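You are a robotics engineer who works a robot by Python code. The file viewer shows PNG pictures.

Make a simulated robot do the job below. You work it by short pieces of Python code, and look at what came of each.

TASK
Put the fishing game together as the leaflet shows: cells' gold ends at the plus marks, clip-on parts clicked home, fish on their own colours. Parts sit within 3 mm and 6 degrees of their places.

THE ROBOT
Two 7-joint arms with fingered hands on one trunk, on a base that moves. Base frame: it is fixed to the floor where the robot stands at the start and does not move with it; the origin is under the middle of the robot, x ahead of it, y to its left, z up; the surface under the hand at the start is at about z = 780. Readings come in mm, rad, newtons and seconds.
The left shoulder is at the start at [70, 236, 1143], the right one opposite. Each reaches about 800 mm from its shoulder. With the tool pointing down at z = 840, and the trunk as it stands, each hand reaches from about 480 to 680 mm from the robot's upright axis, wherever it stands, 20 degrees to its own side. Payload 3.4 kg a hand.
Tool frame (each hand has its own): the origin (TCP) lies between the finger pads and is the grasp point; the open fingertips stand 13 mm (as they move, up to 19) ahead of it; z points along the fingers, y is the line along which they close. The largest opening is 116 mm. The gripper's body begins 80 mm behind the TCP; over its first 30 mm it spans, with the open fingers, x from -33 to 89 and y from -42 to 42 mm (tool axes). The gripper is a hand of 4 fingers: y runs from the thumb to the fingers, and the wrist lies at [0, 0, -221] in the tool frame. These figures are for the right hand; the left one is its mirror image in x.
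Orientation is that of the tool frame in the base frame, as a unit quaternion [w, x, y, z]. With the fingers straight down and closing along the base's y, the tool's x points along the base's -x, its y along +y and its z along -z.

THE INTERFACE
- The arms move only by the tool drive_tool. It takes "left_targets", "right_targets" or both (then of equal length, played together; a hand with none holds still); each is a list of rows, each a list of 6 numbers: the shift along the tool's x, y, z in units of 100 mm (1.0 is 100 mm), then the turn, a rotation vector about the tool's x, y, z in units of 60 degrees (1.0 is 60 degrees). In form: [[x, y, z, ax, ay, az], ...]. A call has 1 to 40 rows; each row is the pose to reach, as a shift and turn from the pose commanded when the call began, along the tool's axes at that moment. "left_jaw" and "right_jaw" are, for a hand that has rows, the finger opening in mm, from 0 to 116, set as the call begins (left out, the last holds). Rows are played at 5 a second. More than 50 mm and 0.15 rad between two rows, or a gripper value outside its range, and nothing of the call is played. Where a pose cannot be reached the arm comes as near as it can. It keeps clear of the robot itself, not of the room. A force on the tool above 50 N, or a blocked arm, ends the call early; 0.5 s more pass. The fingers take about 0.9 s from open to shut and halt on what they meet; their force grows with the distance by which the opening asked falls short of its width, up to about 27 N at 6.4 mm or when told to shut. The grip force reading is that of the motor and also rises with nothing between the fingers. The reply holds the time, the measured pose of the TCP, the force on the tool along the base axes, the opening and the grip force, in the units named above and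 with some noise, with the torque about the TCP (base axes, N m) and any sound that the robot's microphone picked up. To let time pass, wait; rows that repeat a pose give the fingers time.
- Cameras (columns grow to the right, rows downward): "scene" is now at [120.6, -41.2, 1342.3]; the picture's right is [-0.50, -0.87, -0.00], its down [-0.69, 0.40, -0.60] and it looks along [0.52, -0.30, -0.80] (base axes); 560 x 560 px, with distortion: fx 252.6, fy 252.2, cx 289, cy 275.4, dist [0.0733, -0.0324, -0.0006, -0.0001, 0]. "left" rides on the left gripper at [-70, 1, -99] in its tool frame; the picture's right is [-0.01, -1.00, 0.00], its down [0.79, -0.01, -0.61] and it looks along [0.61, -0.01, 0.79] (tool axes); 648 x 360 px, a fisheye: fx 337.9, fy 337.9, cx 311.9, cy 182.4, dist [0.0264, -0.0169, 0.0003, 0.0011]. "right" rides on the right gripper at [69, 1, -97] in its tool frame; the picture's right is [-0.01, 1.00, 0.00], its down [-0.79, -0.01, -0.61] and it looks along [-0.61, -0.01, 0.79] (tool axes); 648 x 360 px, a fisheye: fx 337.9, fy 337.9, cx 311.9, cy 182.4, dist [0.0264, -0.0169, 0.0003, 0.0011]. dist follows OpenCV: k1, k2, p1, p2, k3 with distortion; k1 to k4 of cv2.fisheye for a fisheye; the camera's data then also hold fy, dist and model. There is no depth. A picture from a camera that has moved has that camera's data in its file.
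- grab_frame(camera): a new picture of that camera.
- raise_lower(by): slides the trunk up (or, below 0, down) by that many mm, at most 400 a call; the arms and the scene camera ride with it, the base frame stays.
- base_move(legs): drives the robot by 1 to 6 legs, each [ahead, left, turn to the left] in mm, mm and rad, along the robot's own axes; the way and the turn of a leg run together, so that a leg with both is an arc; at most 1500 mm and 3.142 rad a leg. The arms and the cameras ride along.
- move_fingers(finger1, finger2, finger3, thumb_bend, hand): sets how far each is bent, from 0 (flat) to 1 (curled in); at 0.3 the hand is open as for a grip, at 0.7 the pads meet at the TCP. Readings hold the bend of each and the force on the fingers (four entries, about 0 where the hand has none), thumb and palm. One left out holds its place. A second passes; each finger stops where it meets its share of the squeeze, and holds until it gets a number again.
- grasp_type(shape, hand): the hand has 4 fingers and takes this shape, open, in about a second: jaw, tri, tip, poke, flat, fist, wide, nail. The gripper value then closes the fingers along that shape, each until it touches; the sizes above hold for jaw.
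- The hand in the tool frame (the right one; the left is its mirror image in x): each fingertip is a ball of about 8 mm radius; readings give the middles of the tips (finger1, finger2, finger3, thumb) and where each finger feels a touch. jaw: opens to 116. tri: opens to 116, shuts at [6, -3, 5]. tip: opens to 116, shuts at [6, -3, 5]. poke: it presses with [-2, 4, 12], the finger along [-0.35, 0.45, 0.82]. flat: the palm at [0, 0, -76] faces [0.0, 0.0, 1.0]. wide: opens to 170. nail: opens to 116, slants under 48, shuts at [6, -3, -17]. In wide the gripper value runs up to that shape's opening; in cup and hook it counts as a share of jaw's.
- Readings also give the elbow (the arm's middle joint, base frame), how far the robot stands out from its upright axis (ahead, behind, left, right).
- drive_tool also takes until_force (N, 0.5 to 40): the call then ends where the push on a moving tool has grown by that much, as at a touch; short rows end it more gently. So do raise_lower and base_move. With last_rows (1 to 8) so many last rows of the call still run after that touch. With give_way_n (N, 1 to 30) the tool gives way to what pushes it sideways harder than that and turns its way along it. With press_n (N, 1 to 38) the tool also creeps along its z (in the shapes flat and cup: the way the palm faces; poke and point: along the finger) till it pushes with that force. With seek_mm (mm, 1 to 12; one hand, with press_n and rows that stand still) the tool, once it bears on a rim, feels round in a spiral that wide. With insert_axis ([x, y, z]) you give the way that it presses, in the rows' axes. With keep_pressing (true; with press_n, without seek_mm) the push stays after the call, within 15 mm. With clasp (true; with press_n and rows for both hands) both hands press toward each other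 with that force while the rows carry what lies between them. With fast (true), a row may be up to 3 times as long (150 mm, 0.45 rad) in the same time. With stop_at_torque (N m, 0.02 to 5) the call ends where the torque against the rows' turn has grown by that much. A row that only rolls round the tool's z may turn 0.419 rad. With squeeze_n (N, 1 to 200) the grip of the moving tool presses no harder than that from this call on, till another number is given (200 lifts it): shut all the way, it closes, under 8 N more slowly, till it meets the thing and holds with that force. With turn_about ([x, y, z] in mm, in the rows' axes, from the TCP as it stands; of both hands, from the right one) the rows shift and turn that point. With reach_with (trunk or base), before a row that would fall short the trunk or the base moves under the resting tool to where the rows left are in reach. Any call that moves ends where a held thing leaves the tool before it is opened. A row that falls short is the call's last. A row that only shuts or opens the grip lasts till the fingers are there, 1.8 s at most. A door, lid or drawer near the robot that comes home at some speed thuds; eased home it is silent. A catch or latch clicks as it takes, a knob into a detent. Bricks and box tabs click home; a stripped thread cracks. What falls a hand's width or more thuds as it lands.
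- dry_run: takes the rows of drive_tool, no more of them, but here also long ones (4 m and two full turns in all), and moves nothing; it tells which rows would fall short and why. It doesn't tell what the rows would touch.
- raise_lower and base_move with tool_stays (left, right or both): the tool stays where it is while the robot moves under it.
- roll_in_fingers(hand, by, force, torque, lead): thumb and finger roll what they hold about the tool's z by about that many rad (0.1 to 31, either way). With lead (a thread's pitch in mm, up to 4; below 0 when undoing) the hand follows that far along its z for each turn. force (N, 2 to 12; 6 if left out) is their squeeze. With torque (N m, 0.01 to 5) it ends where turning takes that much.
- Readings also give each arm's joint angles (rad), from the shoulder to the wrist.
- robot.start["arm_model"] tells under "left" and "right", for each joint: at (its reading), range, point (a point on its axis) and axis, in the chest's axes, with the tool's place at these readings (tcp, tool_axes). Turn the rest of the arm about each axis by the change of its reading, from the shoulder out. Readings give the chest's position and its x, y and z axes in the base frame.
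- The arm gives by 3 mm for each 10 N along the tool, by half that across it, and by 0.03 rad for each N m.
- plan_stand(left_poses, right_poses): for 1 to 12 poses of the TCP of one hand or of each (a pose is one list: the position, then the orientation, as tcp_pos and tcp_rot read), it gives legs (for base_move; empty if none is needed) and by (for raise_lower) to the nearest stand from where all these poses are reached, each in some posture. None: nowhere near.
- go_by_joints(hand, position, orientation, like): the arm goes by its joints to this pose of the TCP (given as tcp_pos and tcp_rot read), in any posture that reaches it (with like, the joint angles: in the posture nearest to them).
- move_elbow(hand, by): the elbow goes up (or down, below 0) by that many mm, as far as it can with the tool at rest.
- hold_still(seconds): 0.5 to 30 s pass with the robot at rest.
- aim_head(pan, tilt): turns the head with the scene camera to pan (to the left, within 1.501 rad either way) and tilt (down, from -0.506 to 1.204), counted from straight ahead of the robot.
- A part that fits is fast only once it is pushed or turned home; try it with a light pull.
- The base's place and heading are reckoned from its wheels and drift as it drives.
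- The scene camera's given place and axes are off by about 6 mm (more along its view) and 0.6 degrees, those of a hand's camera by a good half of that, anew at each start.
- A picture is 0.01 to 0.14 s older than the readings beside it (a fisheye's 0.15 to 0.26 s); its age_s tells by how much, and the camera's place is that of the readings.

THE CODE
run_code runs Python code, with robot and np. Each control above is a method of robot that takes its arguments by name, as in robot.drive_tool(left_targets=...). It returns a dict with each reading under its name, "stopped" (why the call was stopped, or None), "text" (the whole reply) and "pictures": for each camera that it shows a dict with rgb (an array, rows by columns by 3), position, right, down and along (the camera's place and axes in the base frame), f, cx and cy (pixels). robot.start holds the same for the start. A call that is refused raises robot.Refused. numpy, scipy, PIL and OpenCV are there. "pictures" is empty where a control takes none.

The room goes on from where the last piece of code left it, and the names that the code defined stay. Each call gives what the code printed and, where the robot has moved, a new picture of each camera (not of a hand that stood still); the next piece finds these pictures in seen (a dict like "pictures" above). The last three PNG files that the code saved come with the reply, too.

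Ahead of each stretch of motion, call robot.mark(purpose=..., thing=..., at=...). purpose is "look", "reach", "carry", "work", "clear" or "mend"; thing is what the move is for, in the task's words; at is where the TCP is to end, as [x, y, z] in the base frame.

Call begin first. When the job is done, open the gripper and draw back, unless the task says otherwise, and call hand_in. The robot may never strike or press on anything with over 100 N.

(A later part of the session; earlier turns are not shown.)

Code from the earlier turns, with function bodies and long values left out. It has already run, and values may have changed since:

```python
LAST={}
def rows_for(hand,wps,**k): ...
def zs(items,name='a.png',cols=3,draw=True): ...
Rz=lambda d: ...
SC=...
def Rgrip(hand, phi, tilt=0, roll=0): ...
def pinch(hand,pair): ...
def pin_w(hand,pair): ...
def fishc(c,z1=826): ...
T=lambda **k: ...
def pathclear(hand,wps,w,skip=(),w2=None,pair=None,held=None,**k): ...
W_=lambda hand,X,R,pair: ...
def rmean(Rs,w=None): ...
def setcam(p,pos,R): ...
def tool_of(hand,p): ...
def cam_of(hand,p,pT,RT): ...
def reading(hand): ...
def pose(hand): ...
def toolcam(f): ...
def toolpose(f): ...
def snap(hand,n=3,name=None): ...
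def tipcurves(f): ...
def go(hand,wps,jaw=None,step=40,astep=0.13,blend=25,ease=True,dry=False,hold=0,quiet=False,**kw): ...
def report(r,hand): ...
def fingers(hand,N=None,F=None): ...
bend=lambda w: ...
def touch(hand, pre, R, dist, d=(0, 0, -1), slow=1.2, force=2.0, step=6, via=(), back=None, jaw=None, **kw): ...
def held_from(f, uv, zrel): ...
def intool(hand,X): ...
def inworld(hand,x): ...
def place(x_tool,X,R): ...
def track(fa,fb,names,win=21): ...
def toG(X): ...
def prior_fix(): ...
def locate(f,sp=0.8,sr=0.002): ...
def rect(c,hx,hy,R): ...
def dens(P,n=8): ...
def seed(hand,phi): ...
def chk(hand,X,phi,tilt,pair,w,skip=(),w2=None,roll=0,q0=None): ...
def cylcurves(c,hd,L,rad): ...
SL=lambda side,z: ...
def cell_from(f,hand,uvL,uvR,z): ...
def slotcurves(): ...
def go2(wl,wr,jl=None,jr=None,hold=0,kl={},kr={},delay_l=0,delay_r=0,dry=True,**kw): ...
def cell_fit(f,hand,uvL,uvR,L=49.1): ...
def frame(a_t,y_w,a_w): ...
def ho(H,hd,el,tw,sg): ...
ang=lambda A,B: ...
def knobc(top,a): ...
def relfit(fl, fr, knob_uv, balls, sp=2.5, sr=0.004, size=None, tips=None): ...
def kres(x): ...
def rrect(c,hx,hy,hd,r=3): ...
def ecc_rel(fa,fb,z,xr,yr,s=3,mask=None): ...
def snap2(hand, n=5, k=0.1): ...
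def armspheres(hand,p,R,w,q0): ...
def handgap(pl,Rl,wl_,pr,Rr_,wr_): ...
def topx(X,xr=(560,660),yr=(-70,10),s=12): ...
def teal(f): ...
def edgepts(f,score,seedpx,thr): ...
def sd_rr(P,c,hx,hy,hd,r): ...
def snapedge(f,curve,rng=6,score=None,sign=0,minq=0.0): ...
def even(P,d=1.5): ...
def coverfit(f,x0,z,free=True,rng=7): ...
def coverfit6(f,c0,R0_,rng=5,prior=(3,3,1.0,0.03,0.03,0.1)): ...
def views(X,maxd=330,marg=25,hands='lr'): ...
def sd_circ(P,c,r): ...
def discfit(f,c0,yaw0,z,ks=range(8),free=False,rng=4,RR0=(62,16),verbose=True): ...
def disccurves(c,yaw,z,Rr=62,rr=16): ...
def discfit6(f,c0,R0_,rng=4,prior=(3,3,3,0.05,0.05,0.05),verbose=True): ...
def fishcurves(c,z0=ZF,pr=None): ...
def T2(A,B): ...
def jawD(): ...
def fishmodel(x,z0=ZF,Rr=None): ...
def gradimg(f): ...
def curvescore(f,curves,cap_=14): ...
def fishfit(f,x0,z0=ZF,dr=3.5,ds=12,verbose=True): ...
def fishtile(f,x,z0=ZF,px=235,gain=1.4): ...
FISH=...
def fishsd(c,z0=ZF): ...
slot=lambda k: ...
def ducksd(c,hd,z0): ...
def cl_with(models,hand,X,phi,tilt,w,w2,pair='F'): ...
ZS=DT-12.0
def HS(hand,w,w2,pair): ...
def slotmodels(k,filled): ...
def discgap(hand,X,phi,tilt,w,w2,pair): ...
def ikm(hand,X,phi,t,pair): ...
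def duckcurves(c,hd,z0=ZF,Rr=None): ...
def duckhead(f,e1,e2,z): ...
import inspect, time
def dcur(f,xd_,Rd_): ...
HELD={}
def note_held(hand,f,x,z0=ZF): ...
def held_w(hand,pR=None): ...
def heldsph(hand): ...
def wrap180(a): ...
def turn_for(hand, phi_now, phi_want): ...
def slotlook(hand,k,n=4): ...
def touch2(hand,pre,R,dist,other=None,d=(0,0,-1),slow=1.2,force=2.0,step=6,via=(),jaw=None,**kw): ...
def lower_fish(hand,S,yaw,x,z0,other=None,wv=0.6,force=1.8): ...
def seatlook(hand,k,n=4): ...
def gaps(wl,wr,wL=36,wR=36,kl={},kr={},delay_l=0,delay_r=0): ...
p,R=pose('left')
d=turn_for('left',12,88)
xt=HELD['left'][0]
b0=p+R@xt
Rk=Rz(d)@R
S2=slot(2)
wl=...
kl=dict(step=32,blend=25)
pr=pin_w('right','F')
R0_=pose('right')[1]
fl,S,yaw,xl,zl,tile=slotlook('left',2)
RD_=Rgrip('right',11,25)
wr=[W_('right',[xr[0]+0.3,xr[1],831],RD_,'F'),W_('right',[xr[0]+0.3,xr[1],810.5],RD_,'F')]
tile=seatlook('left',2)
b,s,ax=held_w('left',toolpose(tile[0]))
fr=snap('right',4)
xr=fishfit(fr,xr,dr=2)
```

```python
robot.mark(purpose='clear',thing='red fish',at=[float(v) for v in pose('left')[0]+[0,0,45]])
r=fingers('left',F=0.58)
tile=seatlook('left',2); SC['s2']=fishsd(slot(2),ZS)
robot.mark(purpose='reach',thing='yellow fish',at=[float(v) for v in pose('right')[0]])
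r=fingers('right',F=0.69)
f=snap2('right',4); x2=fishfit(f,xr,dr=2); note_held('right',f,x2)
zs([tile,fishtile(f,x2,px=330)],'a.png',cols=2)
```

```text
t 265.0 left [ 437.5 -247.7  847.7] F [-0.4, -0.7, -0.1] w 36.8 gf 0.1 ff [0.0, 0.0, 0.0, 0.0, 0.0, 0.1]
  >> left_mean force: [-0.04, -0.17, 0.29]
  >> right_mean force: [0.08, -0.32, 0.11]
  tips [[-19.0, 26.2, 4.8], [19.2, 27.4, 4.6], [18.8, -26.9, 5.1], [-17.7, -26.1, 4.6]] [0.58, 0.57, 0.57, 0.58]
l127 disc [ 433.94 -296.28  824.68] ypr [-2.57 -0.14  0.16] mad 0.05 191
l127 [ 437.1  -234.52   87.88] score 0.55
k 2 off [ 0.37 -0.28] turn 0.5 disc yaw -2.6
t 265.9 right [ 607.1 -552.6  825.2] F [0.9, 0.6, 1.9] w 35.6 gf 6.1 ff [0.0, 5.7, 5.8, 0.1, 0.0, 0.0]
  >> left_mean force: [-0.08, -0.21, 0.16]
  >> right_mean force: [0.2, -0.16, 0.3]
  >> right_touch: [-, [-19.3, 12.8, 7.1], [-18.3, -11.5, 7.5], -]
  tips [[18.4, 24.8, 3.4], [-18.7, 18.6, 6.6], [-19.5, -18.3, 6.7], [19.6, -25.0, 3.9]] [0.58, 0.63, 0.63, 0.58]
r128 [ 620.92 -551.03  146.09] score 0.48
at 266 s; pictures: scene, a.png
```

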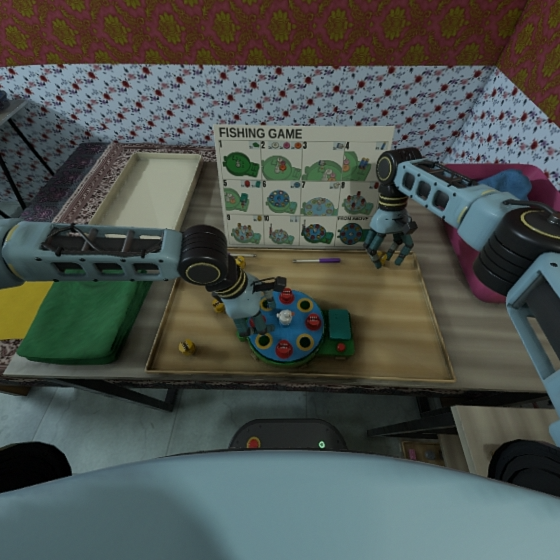

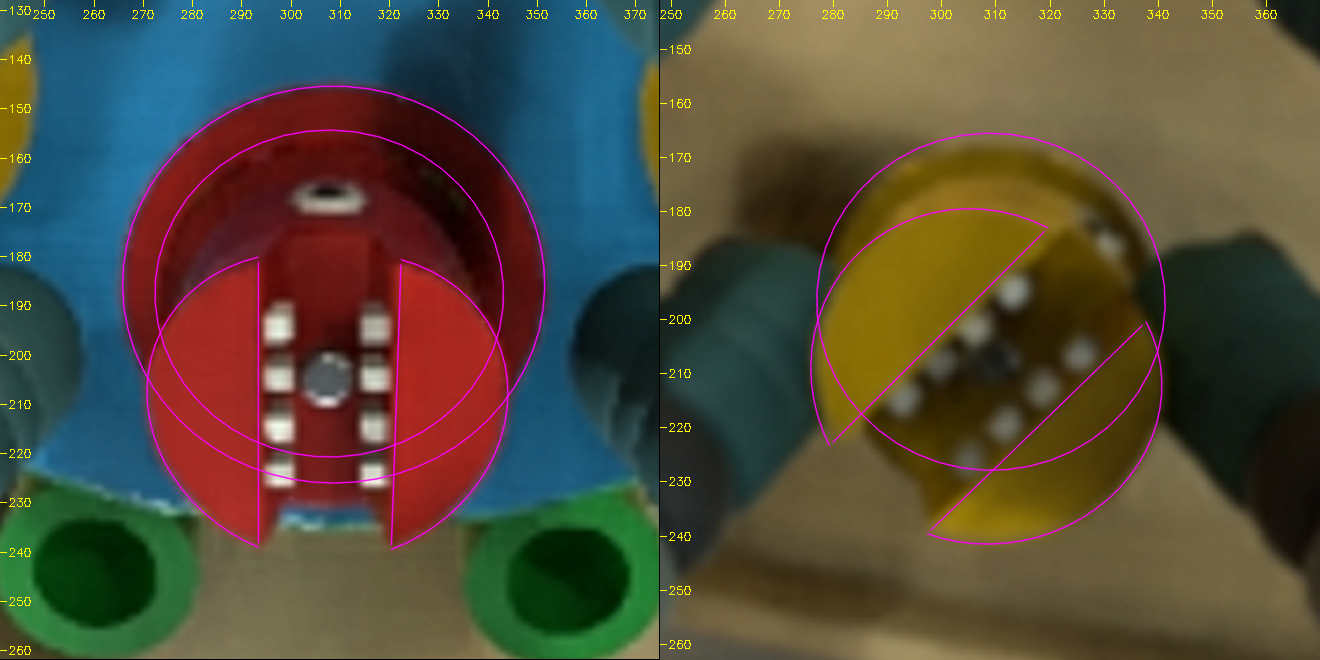

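```python
p,R=pose('right'); d=turn_for('right',11,133); print(d)
xt=HELD['right'][0]; b0=p+R@xt; Rk=Rz(d)@R; S3=slot(3)
wr=[place(xt,b0+[-3,2,55],R),place(xt,[500,-420,885],Rz(d*0.5)@R),place(xt,[S3[0]+2,S3[1]-12,890],Rz(d*0.97)@R),place(xt,[S3[0],S3[1],865],Rk),place(xt,[S3[0],S3[1],831],Rk)]
kr=dict(step=36,blend=22)
print(pathclear('right',wr,36,skip=('yD',),w2=22,pair='F',held=heldsph('right'),**kr))
pl=pin_w('left','F'); RB=Rgrip('left',90,25); R2=pose('left')[1]
wl=[W_('left',pl+[0,3,45],R2,'F'),W_('left',[*FISH['yB'][:2],875],RB,'F'),W_('left',[*FISH['yB'][:2],838],RB,'F')]
kl=dict(step=25)
print(pathclear('left',wl,37,**kl))
print(gaps(wl,wr,kl=kl,kr=kr))
print(handgap(*W_('left',[*FISH['yB'][:2],810],RB,'F'),36,*place(xt,[*S3,813],Rk),36))
print(robot.dry_run(right_targets=rows_for('right',wr,**kr))['text'][:200])
```

```text
121.71365412249628
[(6.0, 'disc', 'held', [401.0, -260.0, 868.0]), (6.1, 's4', 'tipF', [401.0, -260.0, 868.0]), (6.4, 'floor', 'held', [607.0, -553.0, 829.0]), (6.7, 's2', 'tipF', [401.0, -260.0, 868.0])]
[(4.7, 's2', 'tipF', [437.0, -248.0, 854.0]), (10.7, 'disc', 'tipF', [437.0, -248.0, 854.0]), (13.0, 'yB', 'tipF', [485.0, -154.0, 851.0]), (14.8, 'duck', 'tipN', [437.0, -248.0, 854.0])]
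[243, 240, 232, 231, 218, 206, 193, 176, 160, 142, 126, 111, 96, 79, 66, 55, 41, 32, 31, 32, 30]
31.330229939728838
right hand would fall short: row 18, 19 (row 18: the arm would meet the other arm; short by 8.0 mm and 0.035 rad; another posture of the arm reaches the last pose; with reach_with the robot looks for
at 266 s; pictures: scene
```

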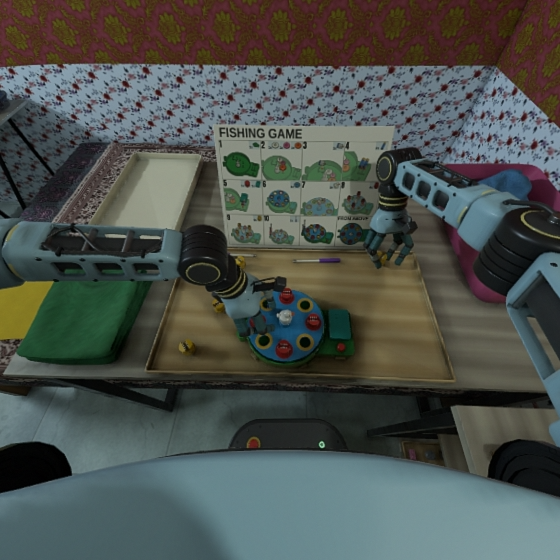

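```python
robot.mark(purpose='carry',thing='yellow fish',at=[float(v) for v in place(xt,[*S3,ZS],Rk)[0]])
r=go2(wl,wr,hold=2,kl=kl,kr=kr)
SC.pop('yD')
fr,S,yaw,xr,zr,tile=slotlook('right',3)
fl=snap('left',4); xl=fishfit(fl,FISH['yB']); print('pinch',pin_w('left','F'),LAST['left_fingertips'])
zs([tile,fishtile(fl,xl,px=330)],'a.png',cols=2)
```

```text
t 271.4 left [ 486.2 -151.4  850.5] F [-0.5, 0.8, -0.3] w 36.8 gf 0.1 ff [0.0, 0.0, 0.1, 0.1, 0.0, 0.1]
  >> left_mean force: [-0.1, -0.25, 0.19]
  >> right_mean force: [-0.06, 0.03, -0.45]
  >> right_touch: [-, [-19.2, 11.5, 7.1], [-19.3, -12.0, 7.6], -]
  rows 23 err [ 1.6   2.51 -0.06] q [1.466, 1.089, -1.78, 2.049, 1.665, -0.974, 0.88]
t 271.4 right [ 400.8 -259.1  869.3] F [-0.2, 0.0, -0.3] w 35.6 gf 6.1 ff [0.0, 5.9, 5.9, 0.1, 0.0, 0.0]
  >> left_mean force: [-0.1, -0.25, 0.19]
  >> right_mean force: [-0.06, 0.03, -0.45]
  >> right_touch: [-, [-19.2, 11.5, 7.1], [-19.3, -12.0, 7.6], -]
  rows 23 err [-0.13  0.88  0.89] q [1.679, -0.14, -1.883, 1.834, 1.438, -1.642, -1.911]
r129 disc [ 435.08 -295.28  823.65] ypr [-2.64  0.31  0.35] mad 0.05 232
r129 [ 392.17 -247.72  -92.16] score 0.55
slot [ 393.23 -249.39  824.16] yaw -2.6 | fish predicted [ 392.46 -248.07  831.43] -92.3 seen [ 392.17 -247.72  -92.16]
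l130 [ 484.68 -139.01  134.7 ] score 0.56
pinch [ 485.49 -138.05  837.54] [[-19.0, 26.2, 4.8], [19.2, 27.4, 4.6], [18.8, -26.9, 5.1], [-17.7, -26.1, 4.6]]
at 271 s; pictures: scene, right, left, a.png
```

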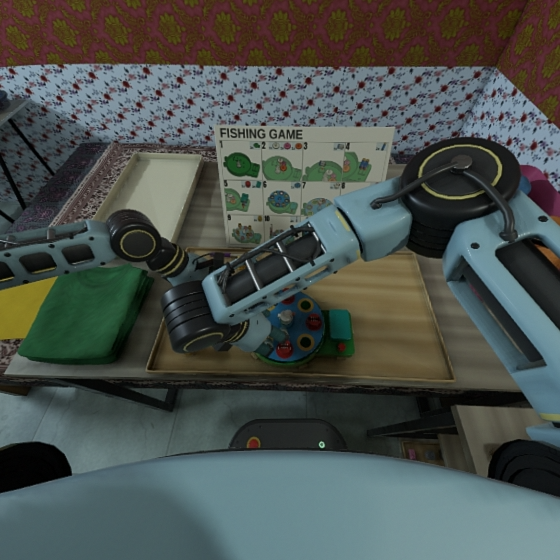

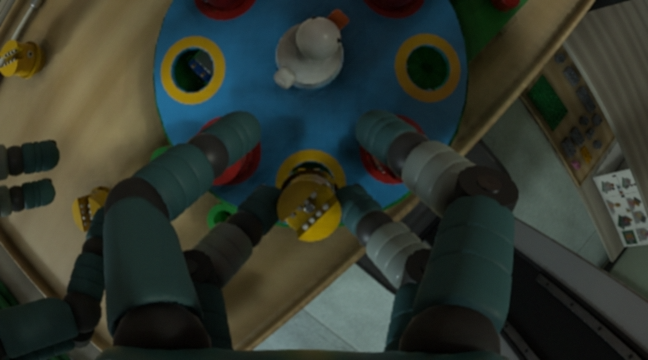

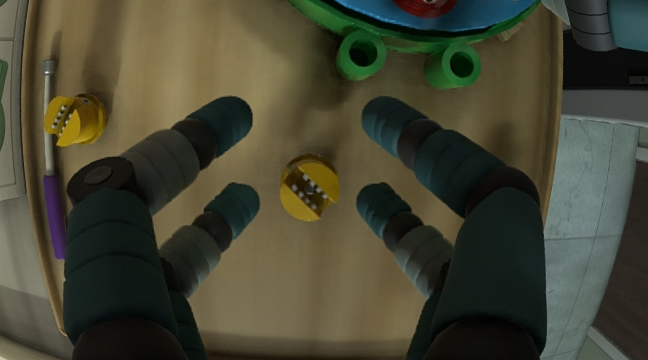

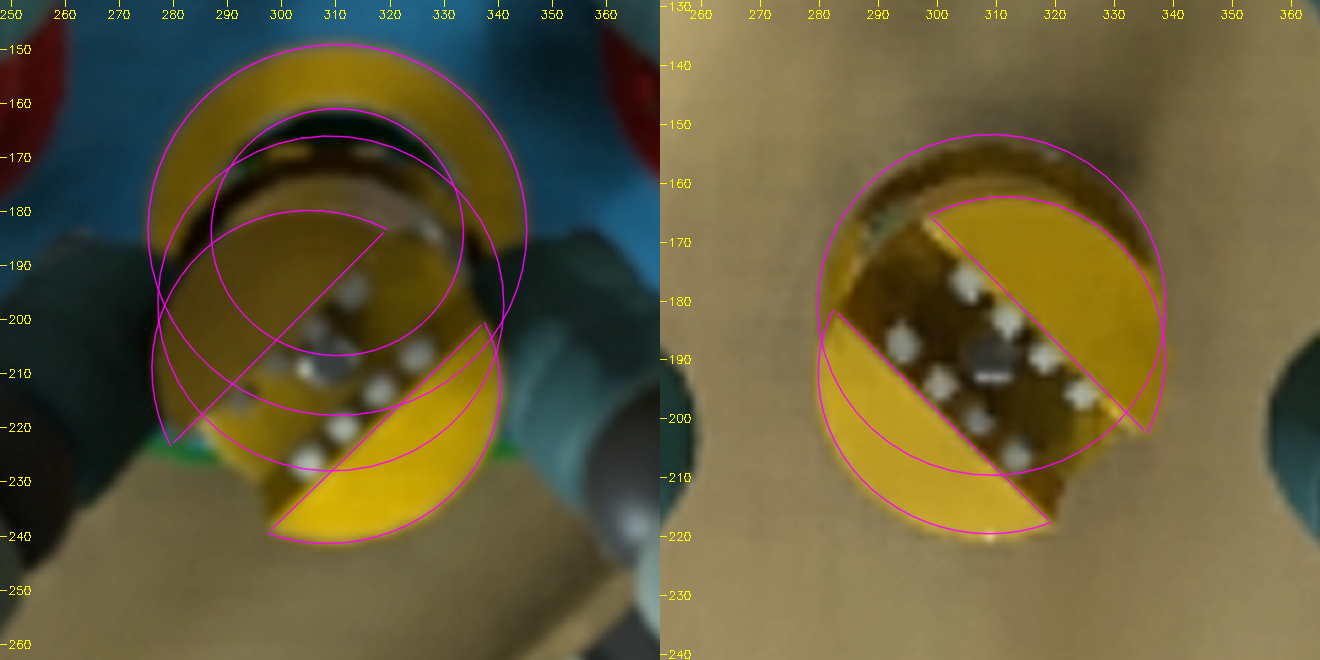

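```python
wl=[W_('left',[xl[0],xl[1]+0.3,831],RB,'F'),W_('left',[xl[0],xl[1]+0.3,810.5],RB,'F')]
print(pathclear('left',wl,37))
r=lower_fish('right',S,yaw,xr,zr+0.3,other=('left',wl))
time.sleep(0.3)
tile=seatlook('right',3); b,s,ax=held_w('right',toolpose(tile[0])); print('base predicted',b)
fl=snap('left',4); xl=fishfit(fl,xl,dr=2); print('pinch',pin_w('left','F'))
zs([tile,fishtile(fl,xl,px=330)],'a.png',cols=2)
```

```text
[(5.5, 'yB', 'tipF', [485.0, -154.0, 836.0]), (11.7, 'HF', 'tipN', [485.0, -154.0, 823.0]), (17.0, 'floor', 'tipF', [485.0, -154.0, 823.0]), (28.7, 'rim', 'tipN', [485.0, -154.0, 823.0])]
turn -0.4 shift [ 0.86 -1.6  -4.57]
t 274.1 right [ 402.2 -260.9  850.2] F [0.3, 0.0, 0.6] w 35.6 gf 5.3 ff [0.1, 5.9, 6.0, 0.0, 0.0, 0.0]
  >> right_touch: [-, [-18.8, 12.0, 6.7], [-19.5, -11.9, 7.2], -]
  >> stopped in row 9 (right hand): the force on the tool changed by as much as was asked; the commanded pose now lies on the row's line, as far along as the tool got
  went 14.1 of 16.5 off line [-0.05 -0.57  0.  ] stopped stopped in row 9 (right hand): the force on the tool changed by as much as was asked; the commanded pose now lies on the row's line, as far along as the tool got
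fish base (reading) [ 393.19 -249.96  812.54] wanted z 812.2
r131 disc [ 434.34 -293.8   824.12] ypr [-2.42 -0.77 -0.57] mad 0.05 217
r131 [ 392.57 -249.17   87.93] score 0.54
k 3 off [ 0.24 -1.1 ] turn 0.4 disc yaw -2.4
base predicted [ 392.99 -249.47  812.38]
l132 [ 485.46 -138.05  136.08] score 0.55
pinch [ 484.62 -138.5   810.36]
at 274 s; pictures: scene, right, left, a.png
```

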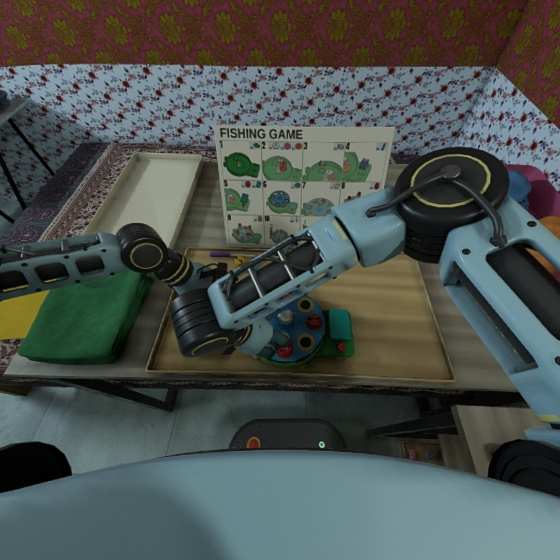

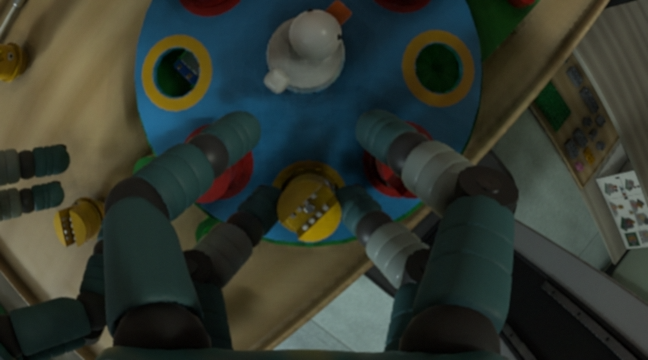

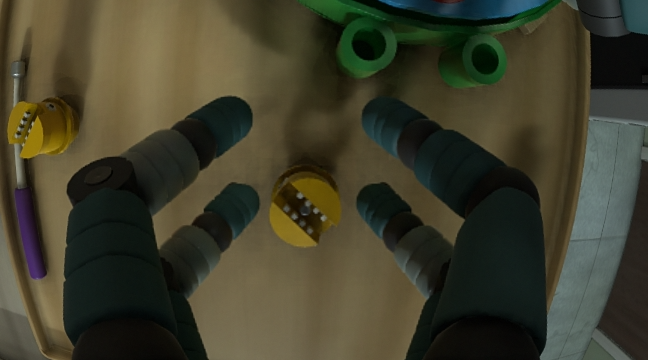

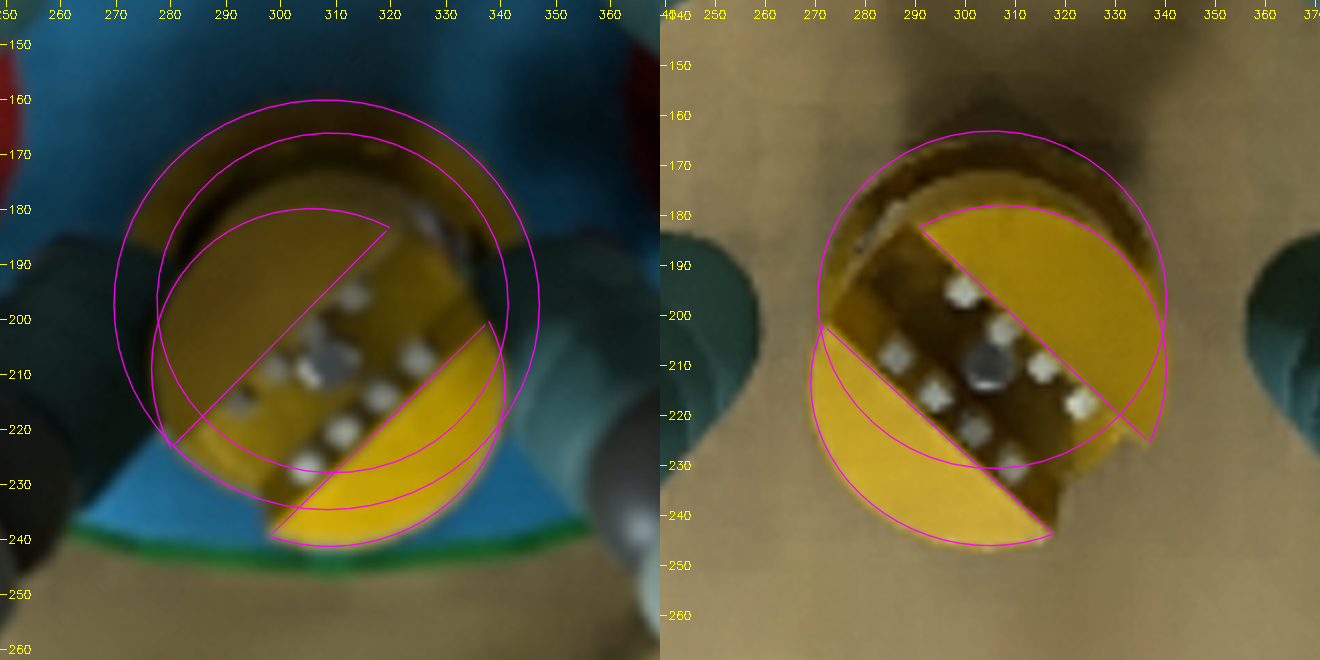

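```python
robot.mark(purpose='clear',thing='yellow fish',at=[float(v) for v in pose('right')[0]+[0,0,60]])
r=fingers('right',F=0.595)
tile=seatlook('right',3); SC['s3']=fishsd(slot(3),ZS)
robot.mark(purpose='reach',thing='yellow fish',at=[float(v) for v in pose('left')[0]])
r=fingers('left',F=0.69)
f=snap2('left',4); x2=fishfit(f,xl,dr=2); note_held('left',f,x2)
zs([tile,fishtile(f,x2,px=330)],'a.png',cols=2)
```

```text
t 275.1 right [ 401.7 -260.8  849.7] F [-0.2, -0.2, 0.4] w 35.6 gf 0.1 ff [0.1, 0.0, 0.0, 0.0, 0.1, 0.0]
  >> left_mean force: [0.12, 0.09, -0.08]
  >> right_mean force: [0.21, 0.13, 0.18]
  tips [[18.4, 24.8, 3.4], [-19.3, 24.4, 5.0], [-19.2, -24.2, 4.9], [19.6, -25.0, 3.9]] [0.58, 0.59, 0.59, 0.58]
r133 disc [ 434.31 -293.55  823.87] ypr [-2.34  0.27  0.27] mad 0.05 222
r133 [ 392.77 -249.39   87.38] score 0.51
k 3 off [ 0.55 -1.5 ] turn -0.3 disc yaw -2.3
t 276.1 left [ 484.9 -152.2  823. ] F [0.2, -0.3, 2.5] w 36.8 gf 5.6 ff [0.1, 5.6, 5.6, 0.1, 0.1, 0.0]
  >> left_mean force: [-0.2, 0.05, 0.28]
  >> left_touch: [-, [19.0, 11.9, 6.7], [19.2, -13.4, 7.3], -]
  >> right_mean force: [0.14, 0.06, -0.39]
  tips [[-19.0, 26.2, 4.8], [18.8, 17.8, 7.8], [19.3, -18.2, 7.2], [-17.7, -26.1, 4.6]] [0.58, 0.63, 0.62, 0.58]
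l134 [ 484.46 -138.67  135.12] score 0.59
at 276 s; pictures: scene, a.png
```

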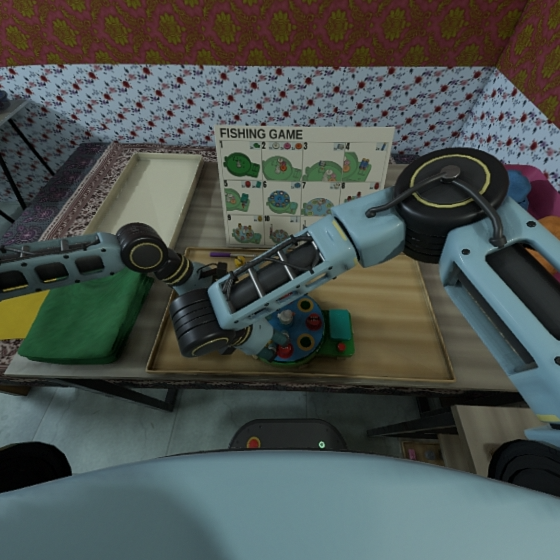

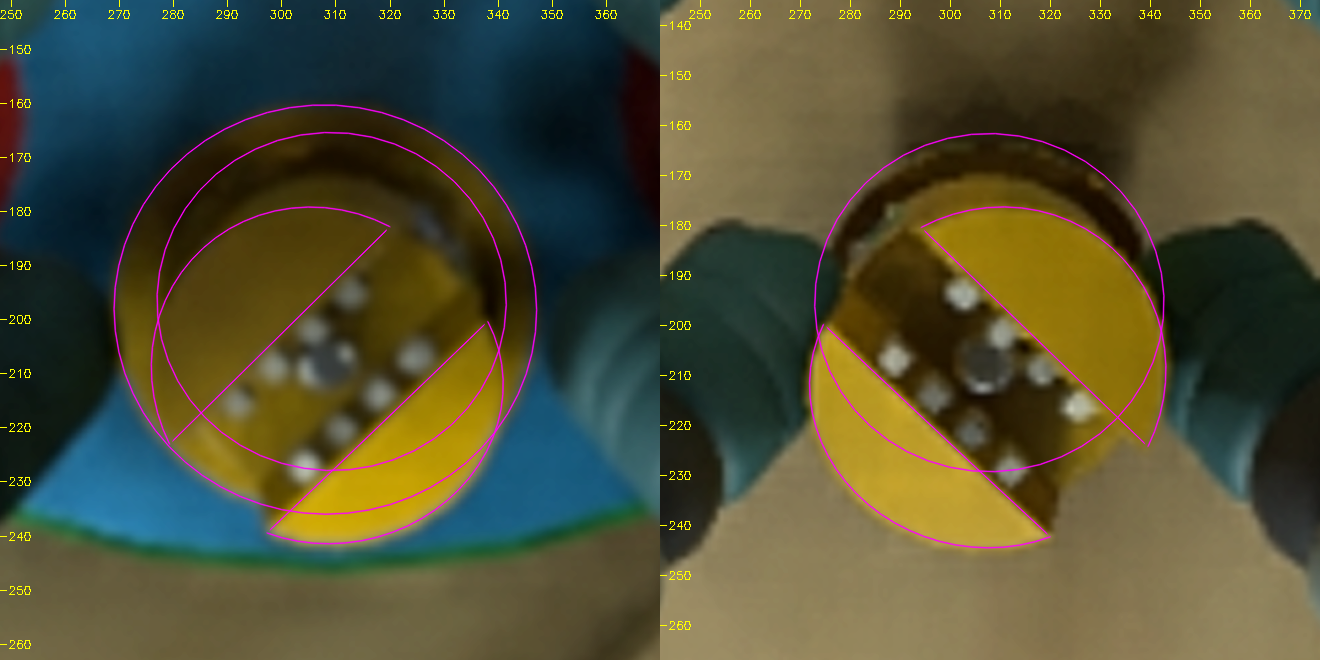

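```python
p,R=pose('left'); d=turn_for('left',90,43); print(d)
xt=HELD['left'][0]; b0=p+R@xt; Rk=Rz(d)@R; S1=slot(1)
wl=[place(xt,b0+[0,0,65],R),place(xt,[S1[0]+8,S1[1]+22,860],Rk),place(xt,[S1[0],S1[1],852],Rk),place(xt,[S1[0],S1[1],831],Rk)]
kl=dict(step=26,blend=22)
print(pathclear('left',wl,37,skip=('yB',),w2=22,pair='F',held=heldsph('left'),**kl))
pr=pin_w('right','F'); R3=pose('right')[1]
wr=[W_('right',pr+[0,0,40],R3,'F'),W_('right',pr+[0,-12,78],R3,'F'),W_('right',[440,-440,925],Rgrip('right',75,12),'F'),W_('right',[490,-610,925],Rgrip('right',35,0),'F')]
kr=dict(step=36,blend=25)
print(pathclear('right',wr,36,w2=33,pair='F',**kr))
for dl_ in (0,2,4,6): print(dl_,gaps(wl,wr,kl=kl,kr=kr,delay_l=dl_))
for k,ph in ((5,-137),(7,-47)): print(k,handgap(*W_('left',[*slot(k),840],Rgrip('left',ph,25),'F'),36,*wr[-1],36))
```

```text
-47.31548413087886
[(5.4, 's0', 'tipF', [469.0, -263.0, 868.0]), (5.7, 's2', 'tipF', [469.0, -263.0, 868.0]), (6.0, 'disc', 'held', [469.0, -263.0, 868.0]), (6.5, 'floor', 'held', [485.0, -154.0, 829.0])]
[(4.3, 's2', 'tipF', [402.0, -260.0, 856.0]), (4.6, 's4', 'tipF', [402.0, -260.0, 856.0]), (5.0, 's3', 'tipF', [402.0, -260.0, 856.0]), (10.0, 'disc', 'tipF', [402.0, -260.0, 856.0])]
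0 [32, 36, 43, 48, 47, 53, 61, 65, 67, 72, 84, 109, 140, 168, 192, 218, 238, 248]
2 [32, 30, 34, 48, 65, 74, 81, 91, 97, 104, 112, 124, 143, 168, 192, 218, 238, 248]
4 [32, 30, 35, 48, 65, 86, 101, 113, 121, 131, 141, 155, 169, 186, 200, 219, 238, 248]
6 [32, 30, 35, 48, 67, 90, 113, 127, 142, 154, 167, 181, 198, 216, 229, 240, 245, 248, 248]
5 163.63990256814327
7 122.35386403441262
at 276 s; pictures: none, as the robot has not moved
```

```python
robot.mark(purpose='carry',thing='yellow fish',at=[float(v) for v in place(xt,[*S1,ZS],Rk)[0]])
r=go2(wl,wr,hold=1,kl=kl,kr=kr,delay_l=2)
SC.pop('yB'); time.sleep(0.3)
fl,S,yaw,xl,zl,tile=slotlook('left',1)
zs([tile],'a.png',cols=1)
```

```text
t 281.0 left [ 469.5 -261.3  867.2] F [0.0, 0.5, 0.2] w 36.8 gf 5.4 ff [0.0, 5.4, 5.4, 0.0, 0.0, 0.0]
  >> left_touch: [-, [19.3, 12.4, 6.7], [20.2, -12.6, 7.2], -]
  rows 19 err [ 0.69  1.56 -1.27] q [1.452, 0.579, -1.681, 1.73, 1.866, -1.285, 0.246]
t 281.0 right [ 472.5 -621.2  930.7] F [-0.3, -0.5, 0.3] w 35.4 gf 0.1 ff [0.0, 0.0, 0.0, 0.0, 0.0, 0.0]
  >> left_touch: [-, [19.3, 12.4, 6.7], [20.2, -12.6, 7.2], -]
  rows 19 err [-1.94 -0.3   0.7 ] q [1.745, 1.403, -1.756, 2.112, 1.59, -1.541, -1.475]
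l135 disc [ 434.21 -295.5   824.81] ypr [-2.25 -0.19  0.02] mad 0.05 201
l135 [ 480.11 -252.     87.02] score 0.61
slot [ 479.81 -253.35  824.97] yaw -2.2 | fish predicted [ 480.05 -252.1   830.11] 87.8 seen [ 480.11 -252.     87.02]
at 281 s; pictures: scene, right, left, a.png
```

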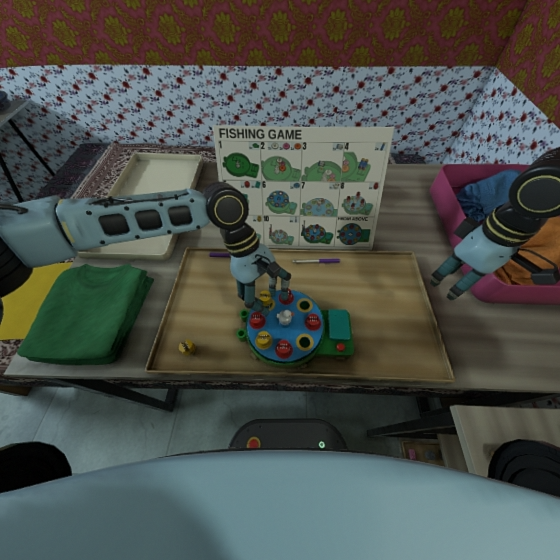

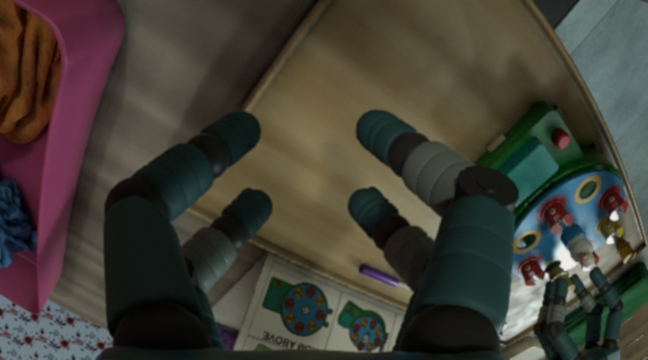

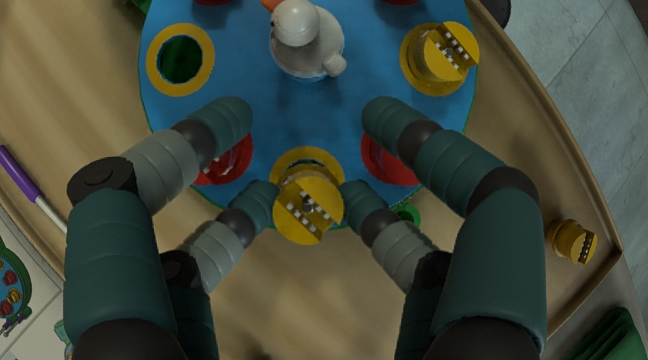

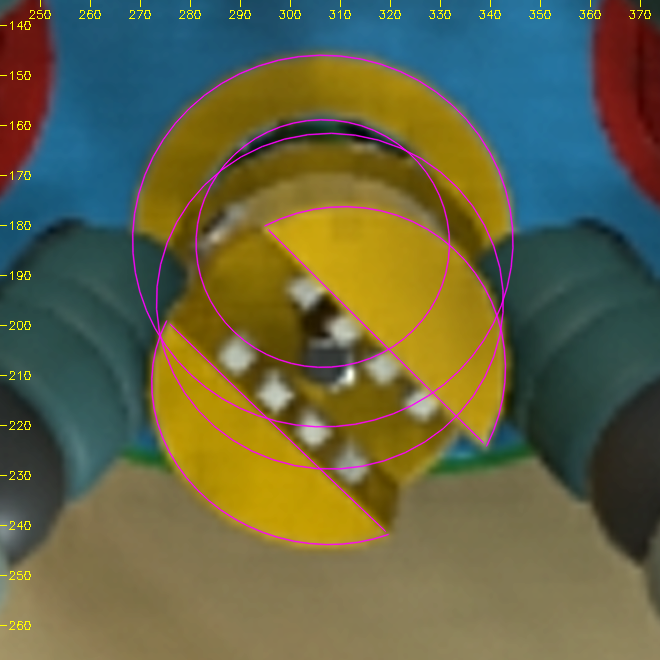

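```python
def partial(S,x,g): 
    S2=S.copy(); S2[:2]=x[:2]+g*(S[:2]-x[:2]); return S2
r=lower_fish('left',partial(S,xl,0.6),yaw,xl,zl+0.3)
time.sleep(0.3)
tile=seatlook('left',1); b,s,ax=held_w('left',toolpose(tile[0])); print('base predicted',b)
zs([tile],'a.png',cols=1)
```

```text
turn 0.4 shift [-0.08 -0.85 -2.44]
t 283.0 left [ 467.9 -263.1  848.6] F [0.2, -0.4, 0.1] w 36.8 gf 5.4 ff [0.0, 5.4, 5.4, 0.0, 0.1, 0.1]
  >> left_touch: [-, [19.5, 11.6, 6.4], [19.8, -11.9, 7.0], -]
  went 16.5 of 16.5 off line [-1.19  0.14  0.  ] stopped None
fish base (reading) [ 478.74 -252.67  810.95] wanted z 813.0
l136 disc [ 434.67 -295.38  823.56] ypr [-2.11 -0.3   0.13] mad 0.05 195
l136 [ 479.18 -252.63   88.4 ] score 0.65
k 1 off [-0.98  0.49] turn 0.5 disc yaw -2.1
base predicted [ 479.44 -252.55  811.41]
at 283 s; pictures: scene, left, a.png
```

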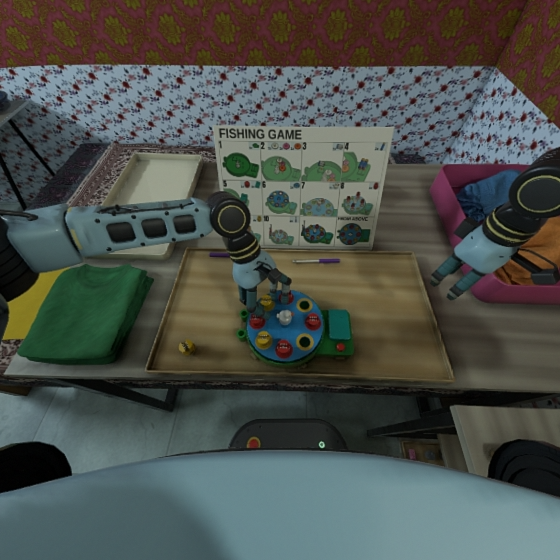

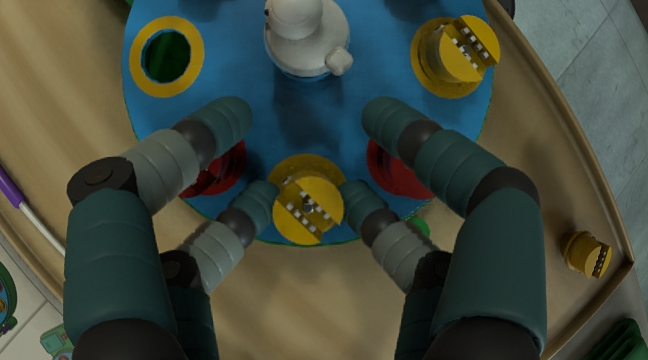

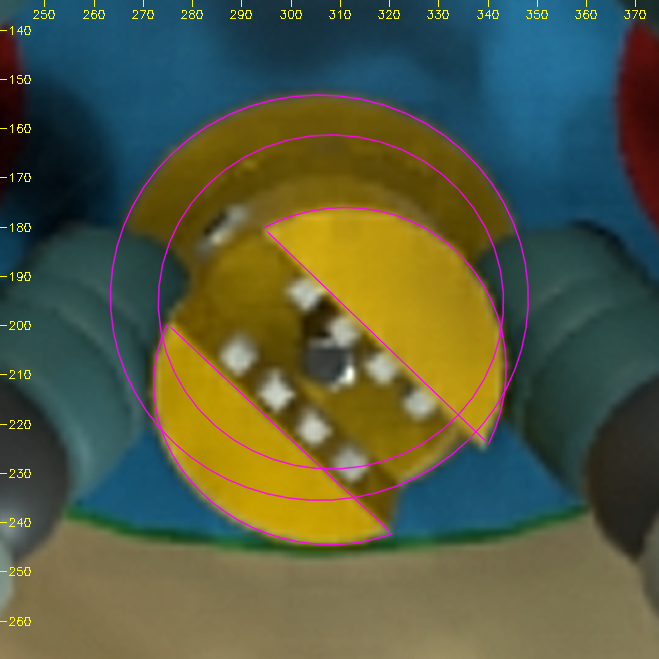

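```python
robot.mark(purpose='clear',thing='yellow fish',at=[float(v) for v in pose('left')[0]+[0,0,50]])
r=fingers('left',F=0.595)
tile=seatlook('left',1); SC['s1']=fishsd(slot(1),ZS)
zs([tile],'a.png',cols=1)
pl=pin_w('left','F'); R1=pose('left')[1]; RA=Rgrip('left',-11,25)
wl=[W_('left',pl+[0,0,28],R1,'F'),W_('left',pl+[0,22,52],R1,'F'),W_('left',[*FISH['yA'][:2],868],RA,'F'),W_('left',[*FISH['yA'][:2],838],RA,'F')]
print(pathclear('left',wl,37,w2=33,pair='F',step=36))
```

```text
t 284.0 left [ 467.9 -263.1  848.3] F [0.1, -0.2, -0.5] w 36.8 gf 0.1 ff [0.1, 0.1, 0.0, 0.1, 0.0, 0.1]
  >> left_mean force: [0.1, 0.08, 0.08]
  >> right_mean force: [-0.23, 0.1, 0.03]
  tips [[-19.0, 26.2, 4.8], [19.0, 24.6, 5.0], [19.1, -24.3, 5.0], [-17.7, -26.1, 4.6]] [0.58, 0.59, 0.59, 0.58]
l137 disc [ 434.38 -295.33  825.03] ypr [-2.07 -0.23  0.07] mad 0.05 200
l137 [ 478.67 -252.67   88.3 ] score 0.61
k 1 off [-1.17  0.37] turn 0.4 disc yaw -2.1
[(3.4, 's2', 'tipF', [468.0, -263.0, 858.0]), (4.0, 's0', 'tipF', [468.0, -263.0, 858.0]), (5.2, 's1', 'tipF', [468.0, -263.0, 858.0]), (10.7, 'duck', 'tipN', [468.0, -263.0, 867.0])]
at 284 s; pictures: scene, a.png
```

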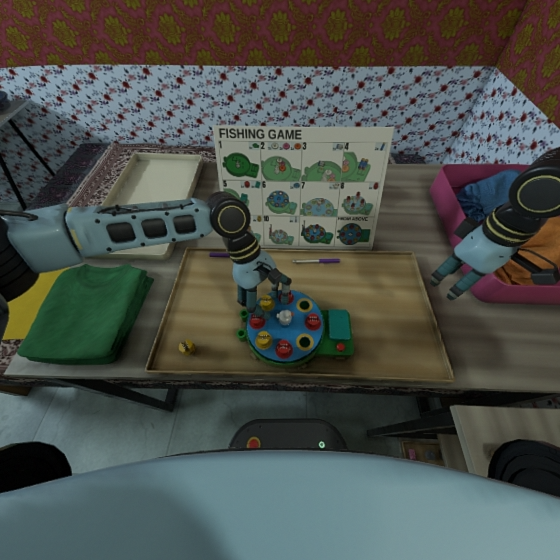

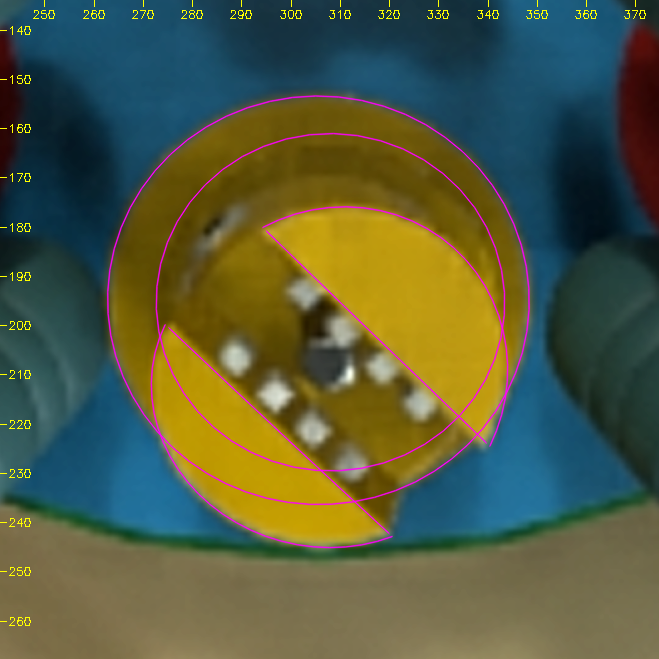

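```python
robot.mark(purpose='reach',thing='yellow fish',at=[float(v) for v in W_('left',[*FISH['yA'][:2],810.5],RA,'F')[0]])
r=go('left',wl,step=36,hold=1); time.sleep(0.3)
fl=snap('left',4); xl=fishfit(fl,FISH['yA'],dr=4.4); print('pinch',pin_w('left','F'))
zs([fishtile(fl,xl,px=330)],'a.png',cols=1)
```

```text
t 287.0 left [371.8 -83.1 849. ] F [1.0, -0.4, -0.2] w 36.8 gf 0.2 ff [0.1, 0.1, 0.0, 0.0, 0.0, 0.1]
  rows 13 err [-0.87 -0.98 -1.56] [-0.2   0.08 -0.  ] q [1.482, 1.014, -1.806, 2.128, 1.717, -1.59, -0.654]
l138 [385.36 -84.55  35.68] score 0.49
pinch [387.4  -85.32 837.01]
at 287 s; pictures: scene, left, a.png
```

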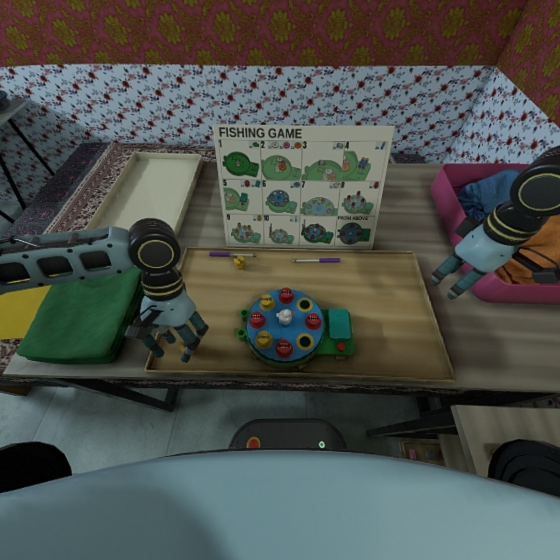

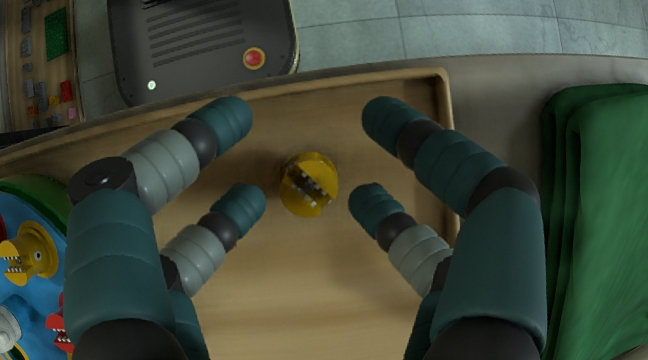

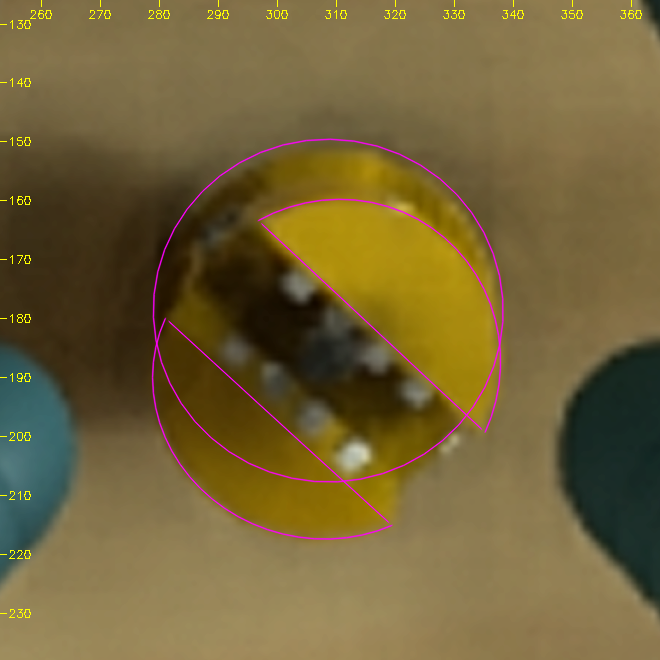

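```python
RA=Rgrip('left',-9.5,25)
wl=[W_('left',[xl[0]+0.4,xl[1],830],RA,'F'),W_('left',[xl[0]+0.4,xl[1],810.4],RA,'F')]
r=go('left',wl,jaw=37,step=8,blend=8,hold=1); time.sleep(0.3)
fl=snap('left',4); xl=fishfit(fl,xl,dr=2); print('pinch',pin_w('left','F'),LAST['left_fingertips'])
zs([fishtile(fl,xl,px=330)],'a.png',cols=1)
```

```text
t 288.4 left [371.5 -81.4 823.4] F [0.8, -0.6, 1.0] w 36.8 gf 0.0 ff [0.0, 0.0, 0.0, 0.0, 0.0, 0.0]
  rows 6 err [0.64 0.66 0.44] [-0.04  0.04 -0.24] q [1.428, 1.002, -1.833, 2.1, 1.66, -1.539, -0.648]
l139 [385.26 -84.9   34.53] score 0.53
pinch [386.13 -83.85 810.63] [[-18.2, 27.2, 4.0], [19.4, 25.9, 4.8], [18.7, -26.1, 5.5], [-17.5, -27.1, 5.1]]
at 288 s; pictures: scene, left, a.png
```

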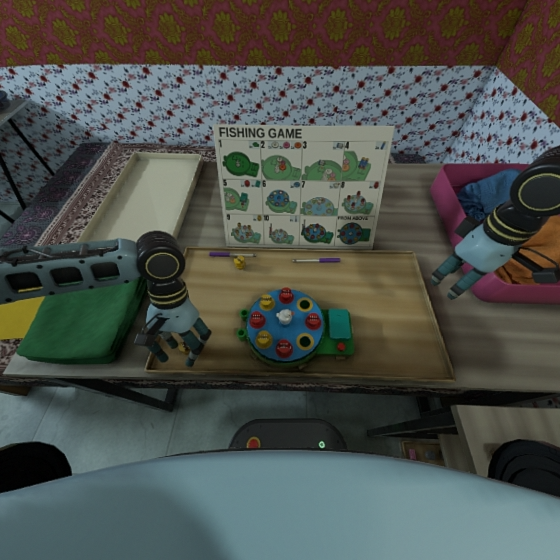

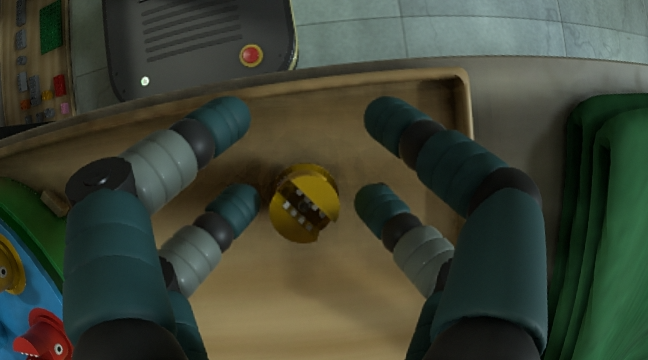

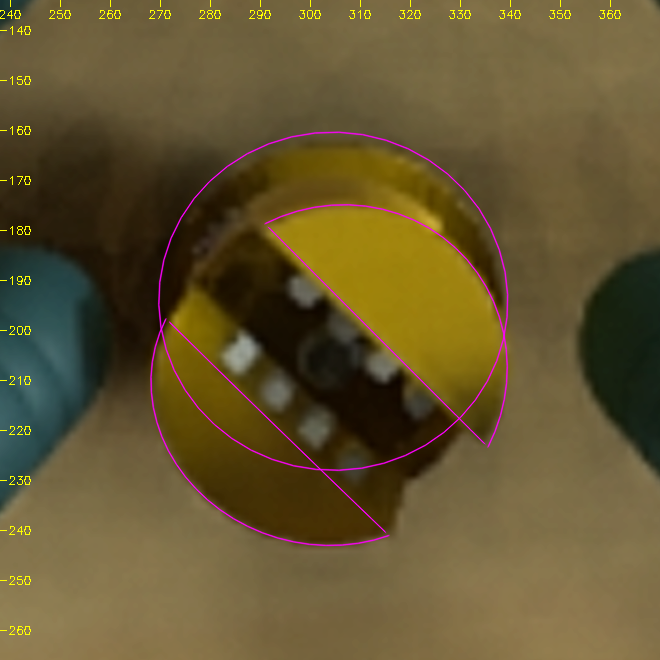

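```python
r=fingers('left',F=0.69)
f=snap2('left',4); x2=fishfit(f,xl,dr=2); note_held('left',f,x2)
zs([fishtile(f,x2,px=330)],'a.png',cols=1)
p,R=pose('left'); d=turn_for('left',-9.5,-137); print(d)
xt=HELD['left'][0]; b0=p+R@xt; Rk=Rz(d)@R; S5=slot(5)
wl=[place(xt,b0+[0,-2,55],R),place(xt,[385,-200,880],Rz(d*0.5)@R),place(xt,[S5[0]-3,S5[1]+12,885],Rz(d*0.97)@R),place(xt,[S5[0],S5[1],862],Rk),place(xt,[S5[0],S5[1],831],Rk)]
kl=dict(step=36,blend=22)
print(pathclear('left',wl,37,skip=('yA',),w2=22,pair='F',held=heldsph('left'),**kl))
print(robot.dry_run(left_targets=rows_for('left',wl,**kl))['text'][:300])
```

```text
t 289.2 left [371.8 -81.6 823.8] F [0.7, 0.6, 2.5] w 38.3 gf 5.8 ff [0.0, 5.5, 5.7, 0.1, 0.0, 0.0]
  >> left_mean force: [-0.18, 0.16, 0.44]
  >> left_touch: [-, [18.9, 12.5, 6.3], [18.9, -11.6, 7.3], -]
  >> right_mean force: [0.35, -0.2, -0.27]
  tips [[-18.2, 27.2, 4.0], [19.2, 18.6, 6.8], [18.8, -18.2, 7.1], [-17.5, -27.1, 5.1]] [0.57, 0.63, 0.62, 0.57]
l140 [385.42 -83.64  35.05] score 0.56
-127.25141879441742
[(6.0, 'disc', 'held', [399.0, -327.0, 869.0]), (6.0, 's6', 'tipF', [399.0, -327.0, 869.0]), (6.2, 's4', 'tipF', [399.0, -327.0, 869.0]), (6.3, 'duck', 'tipN', [399.0, -327.0, 869.0])]
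every row is in reach
left fingertips at the last pose, as now bent (base frame): [[394.0, -295.0, 873.0], [376.0, -324.0, 854.0], [401.0, -350.0, 855.0], [431.0, -335.0, 872.0]]
at 289 s; pictures: scene, a.png
```

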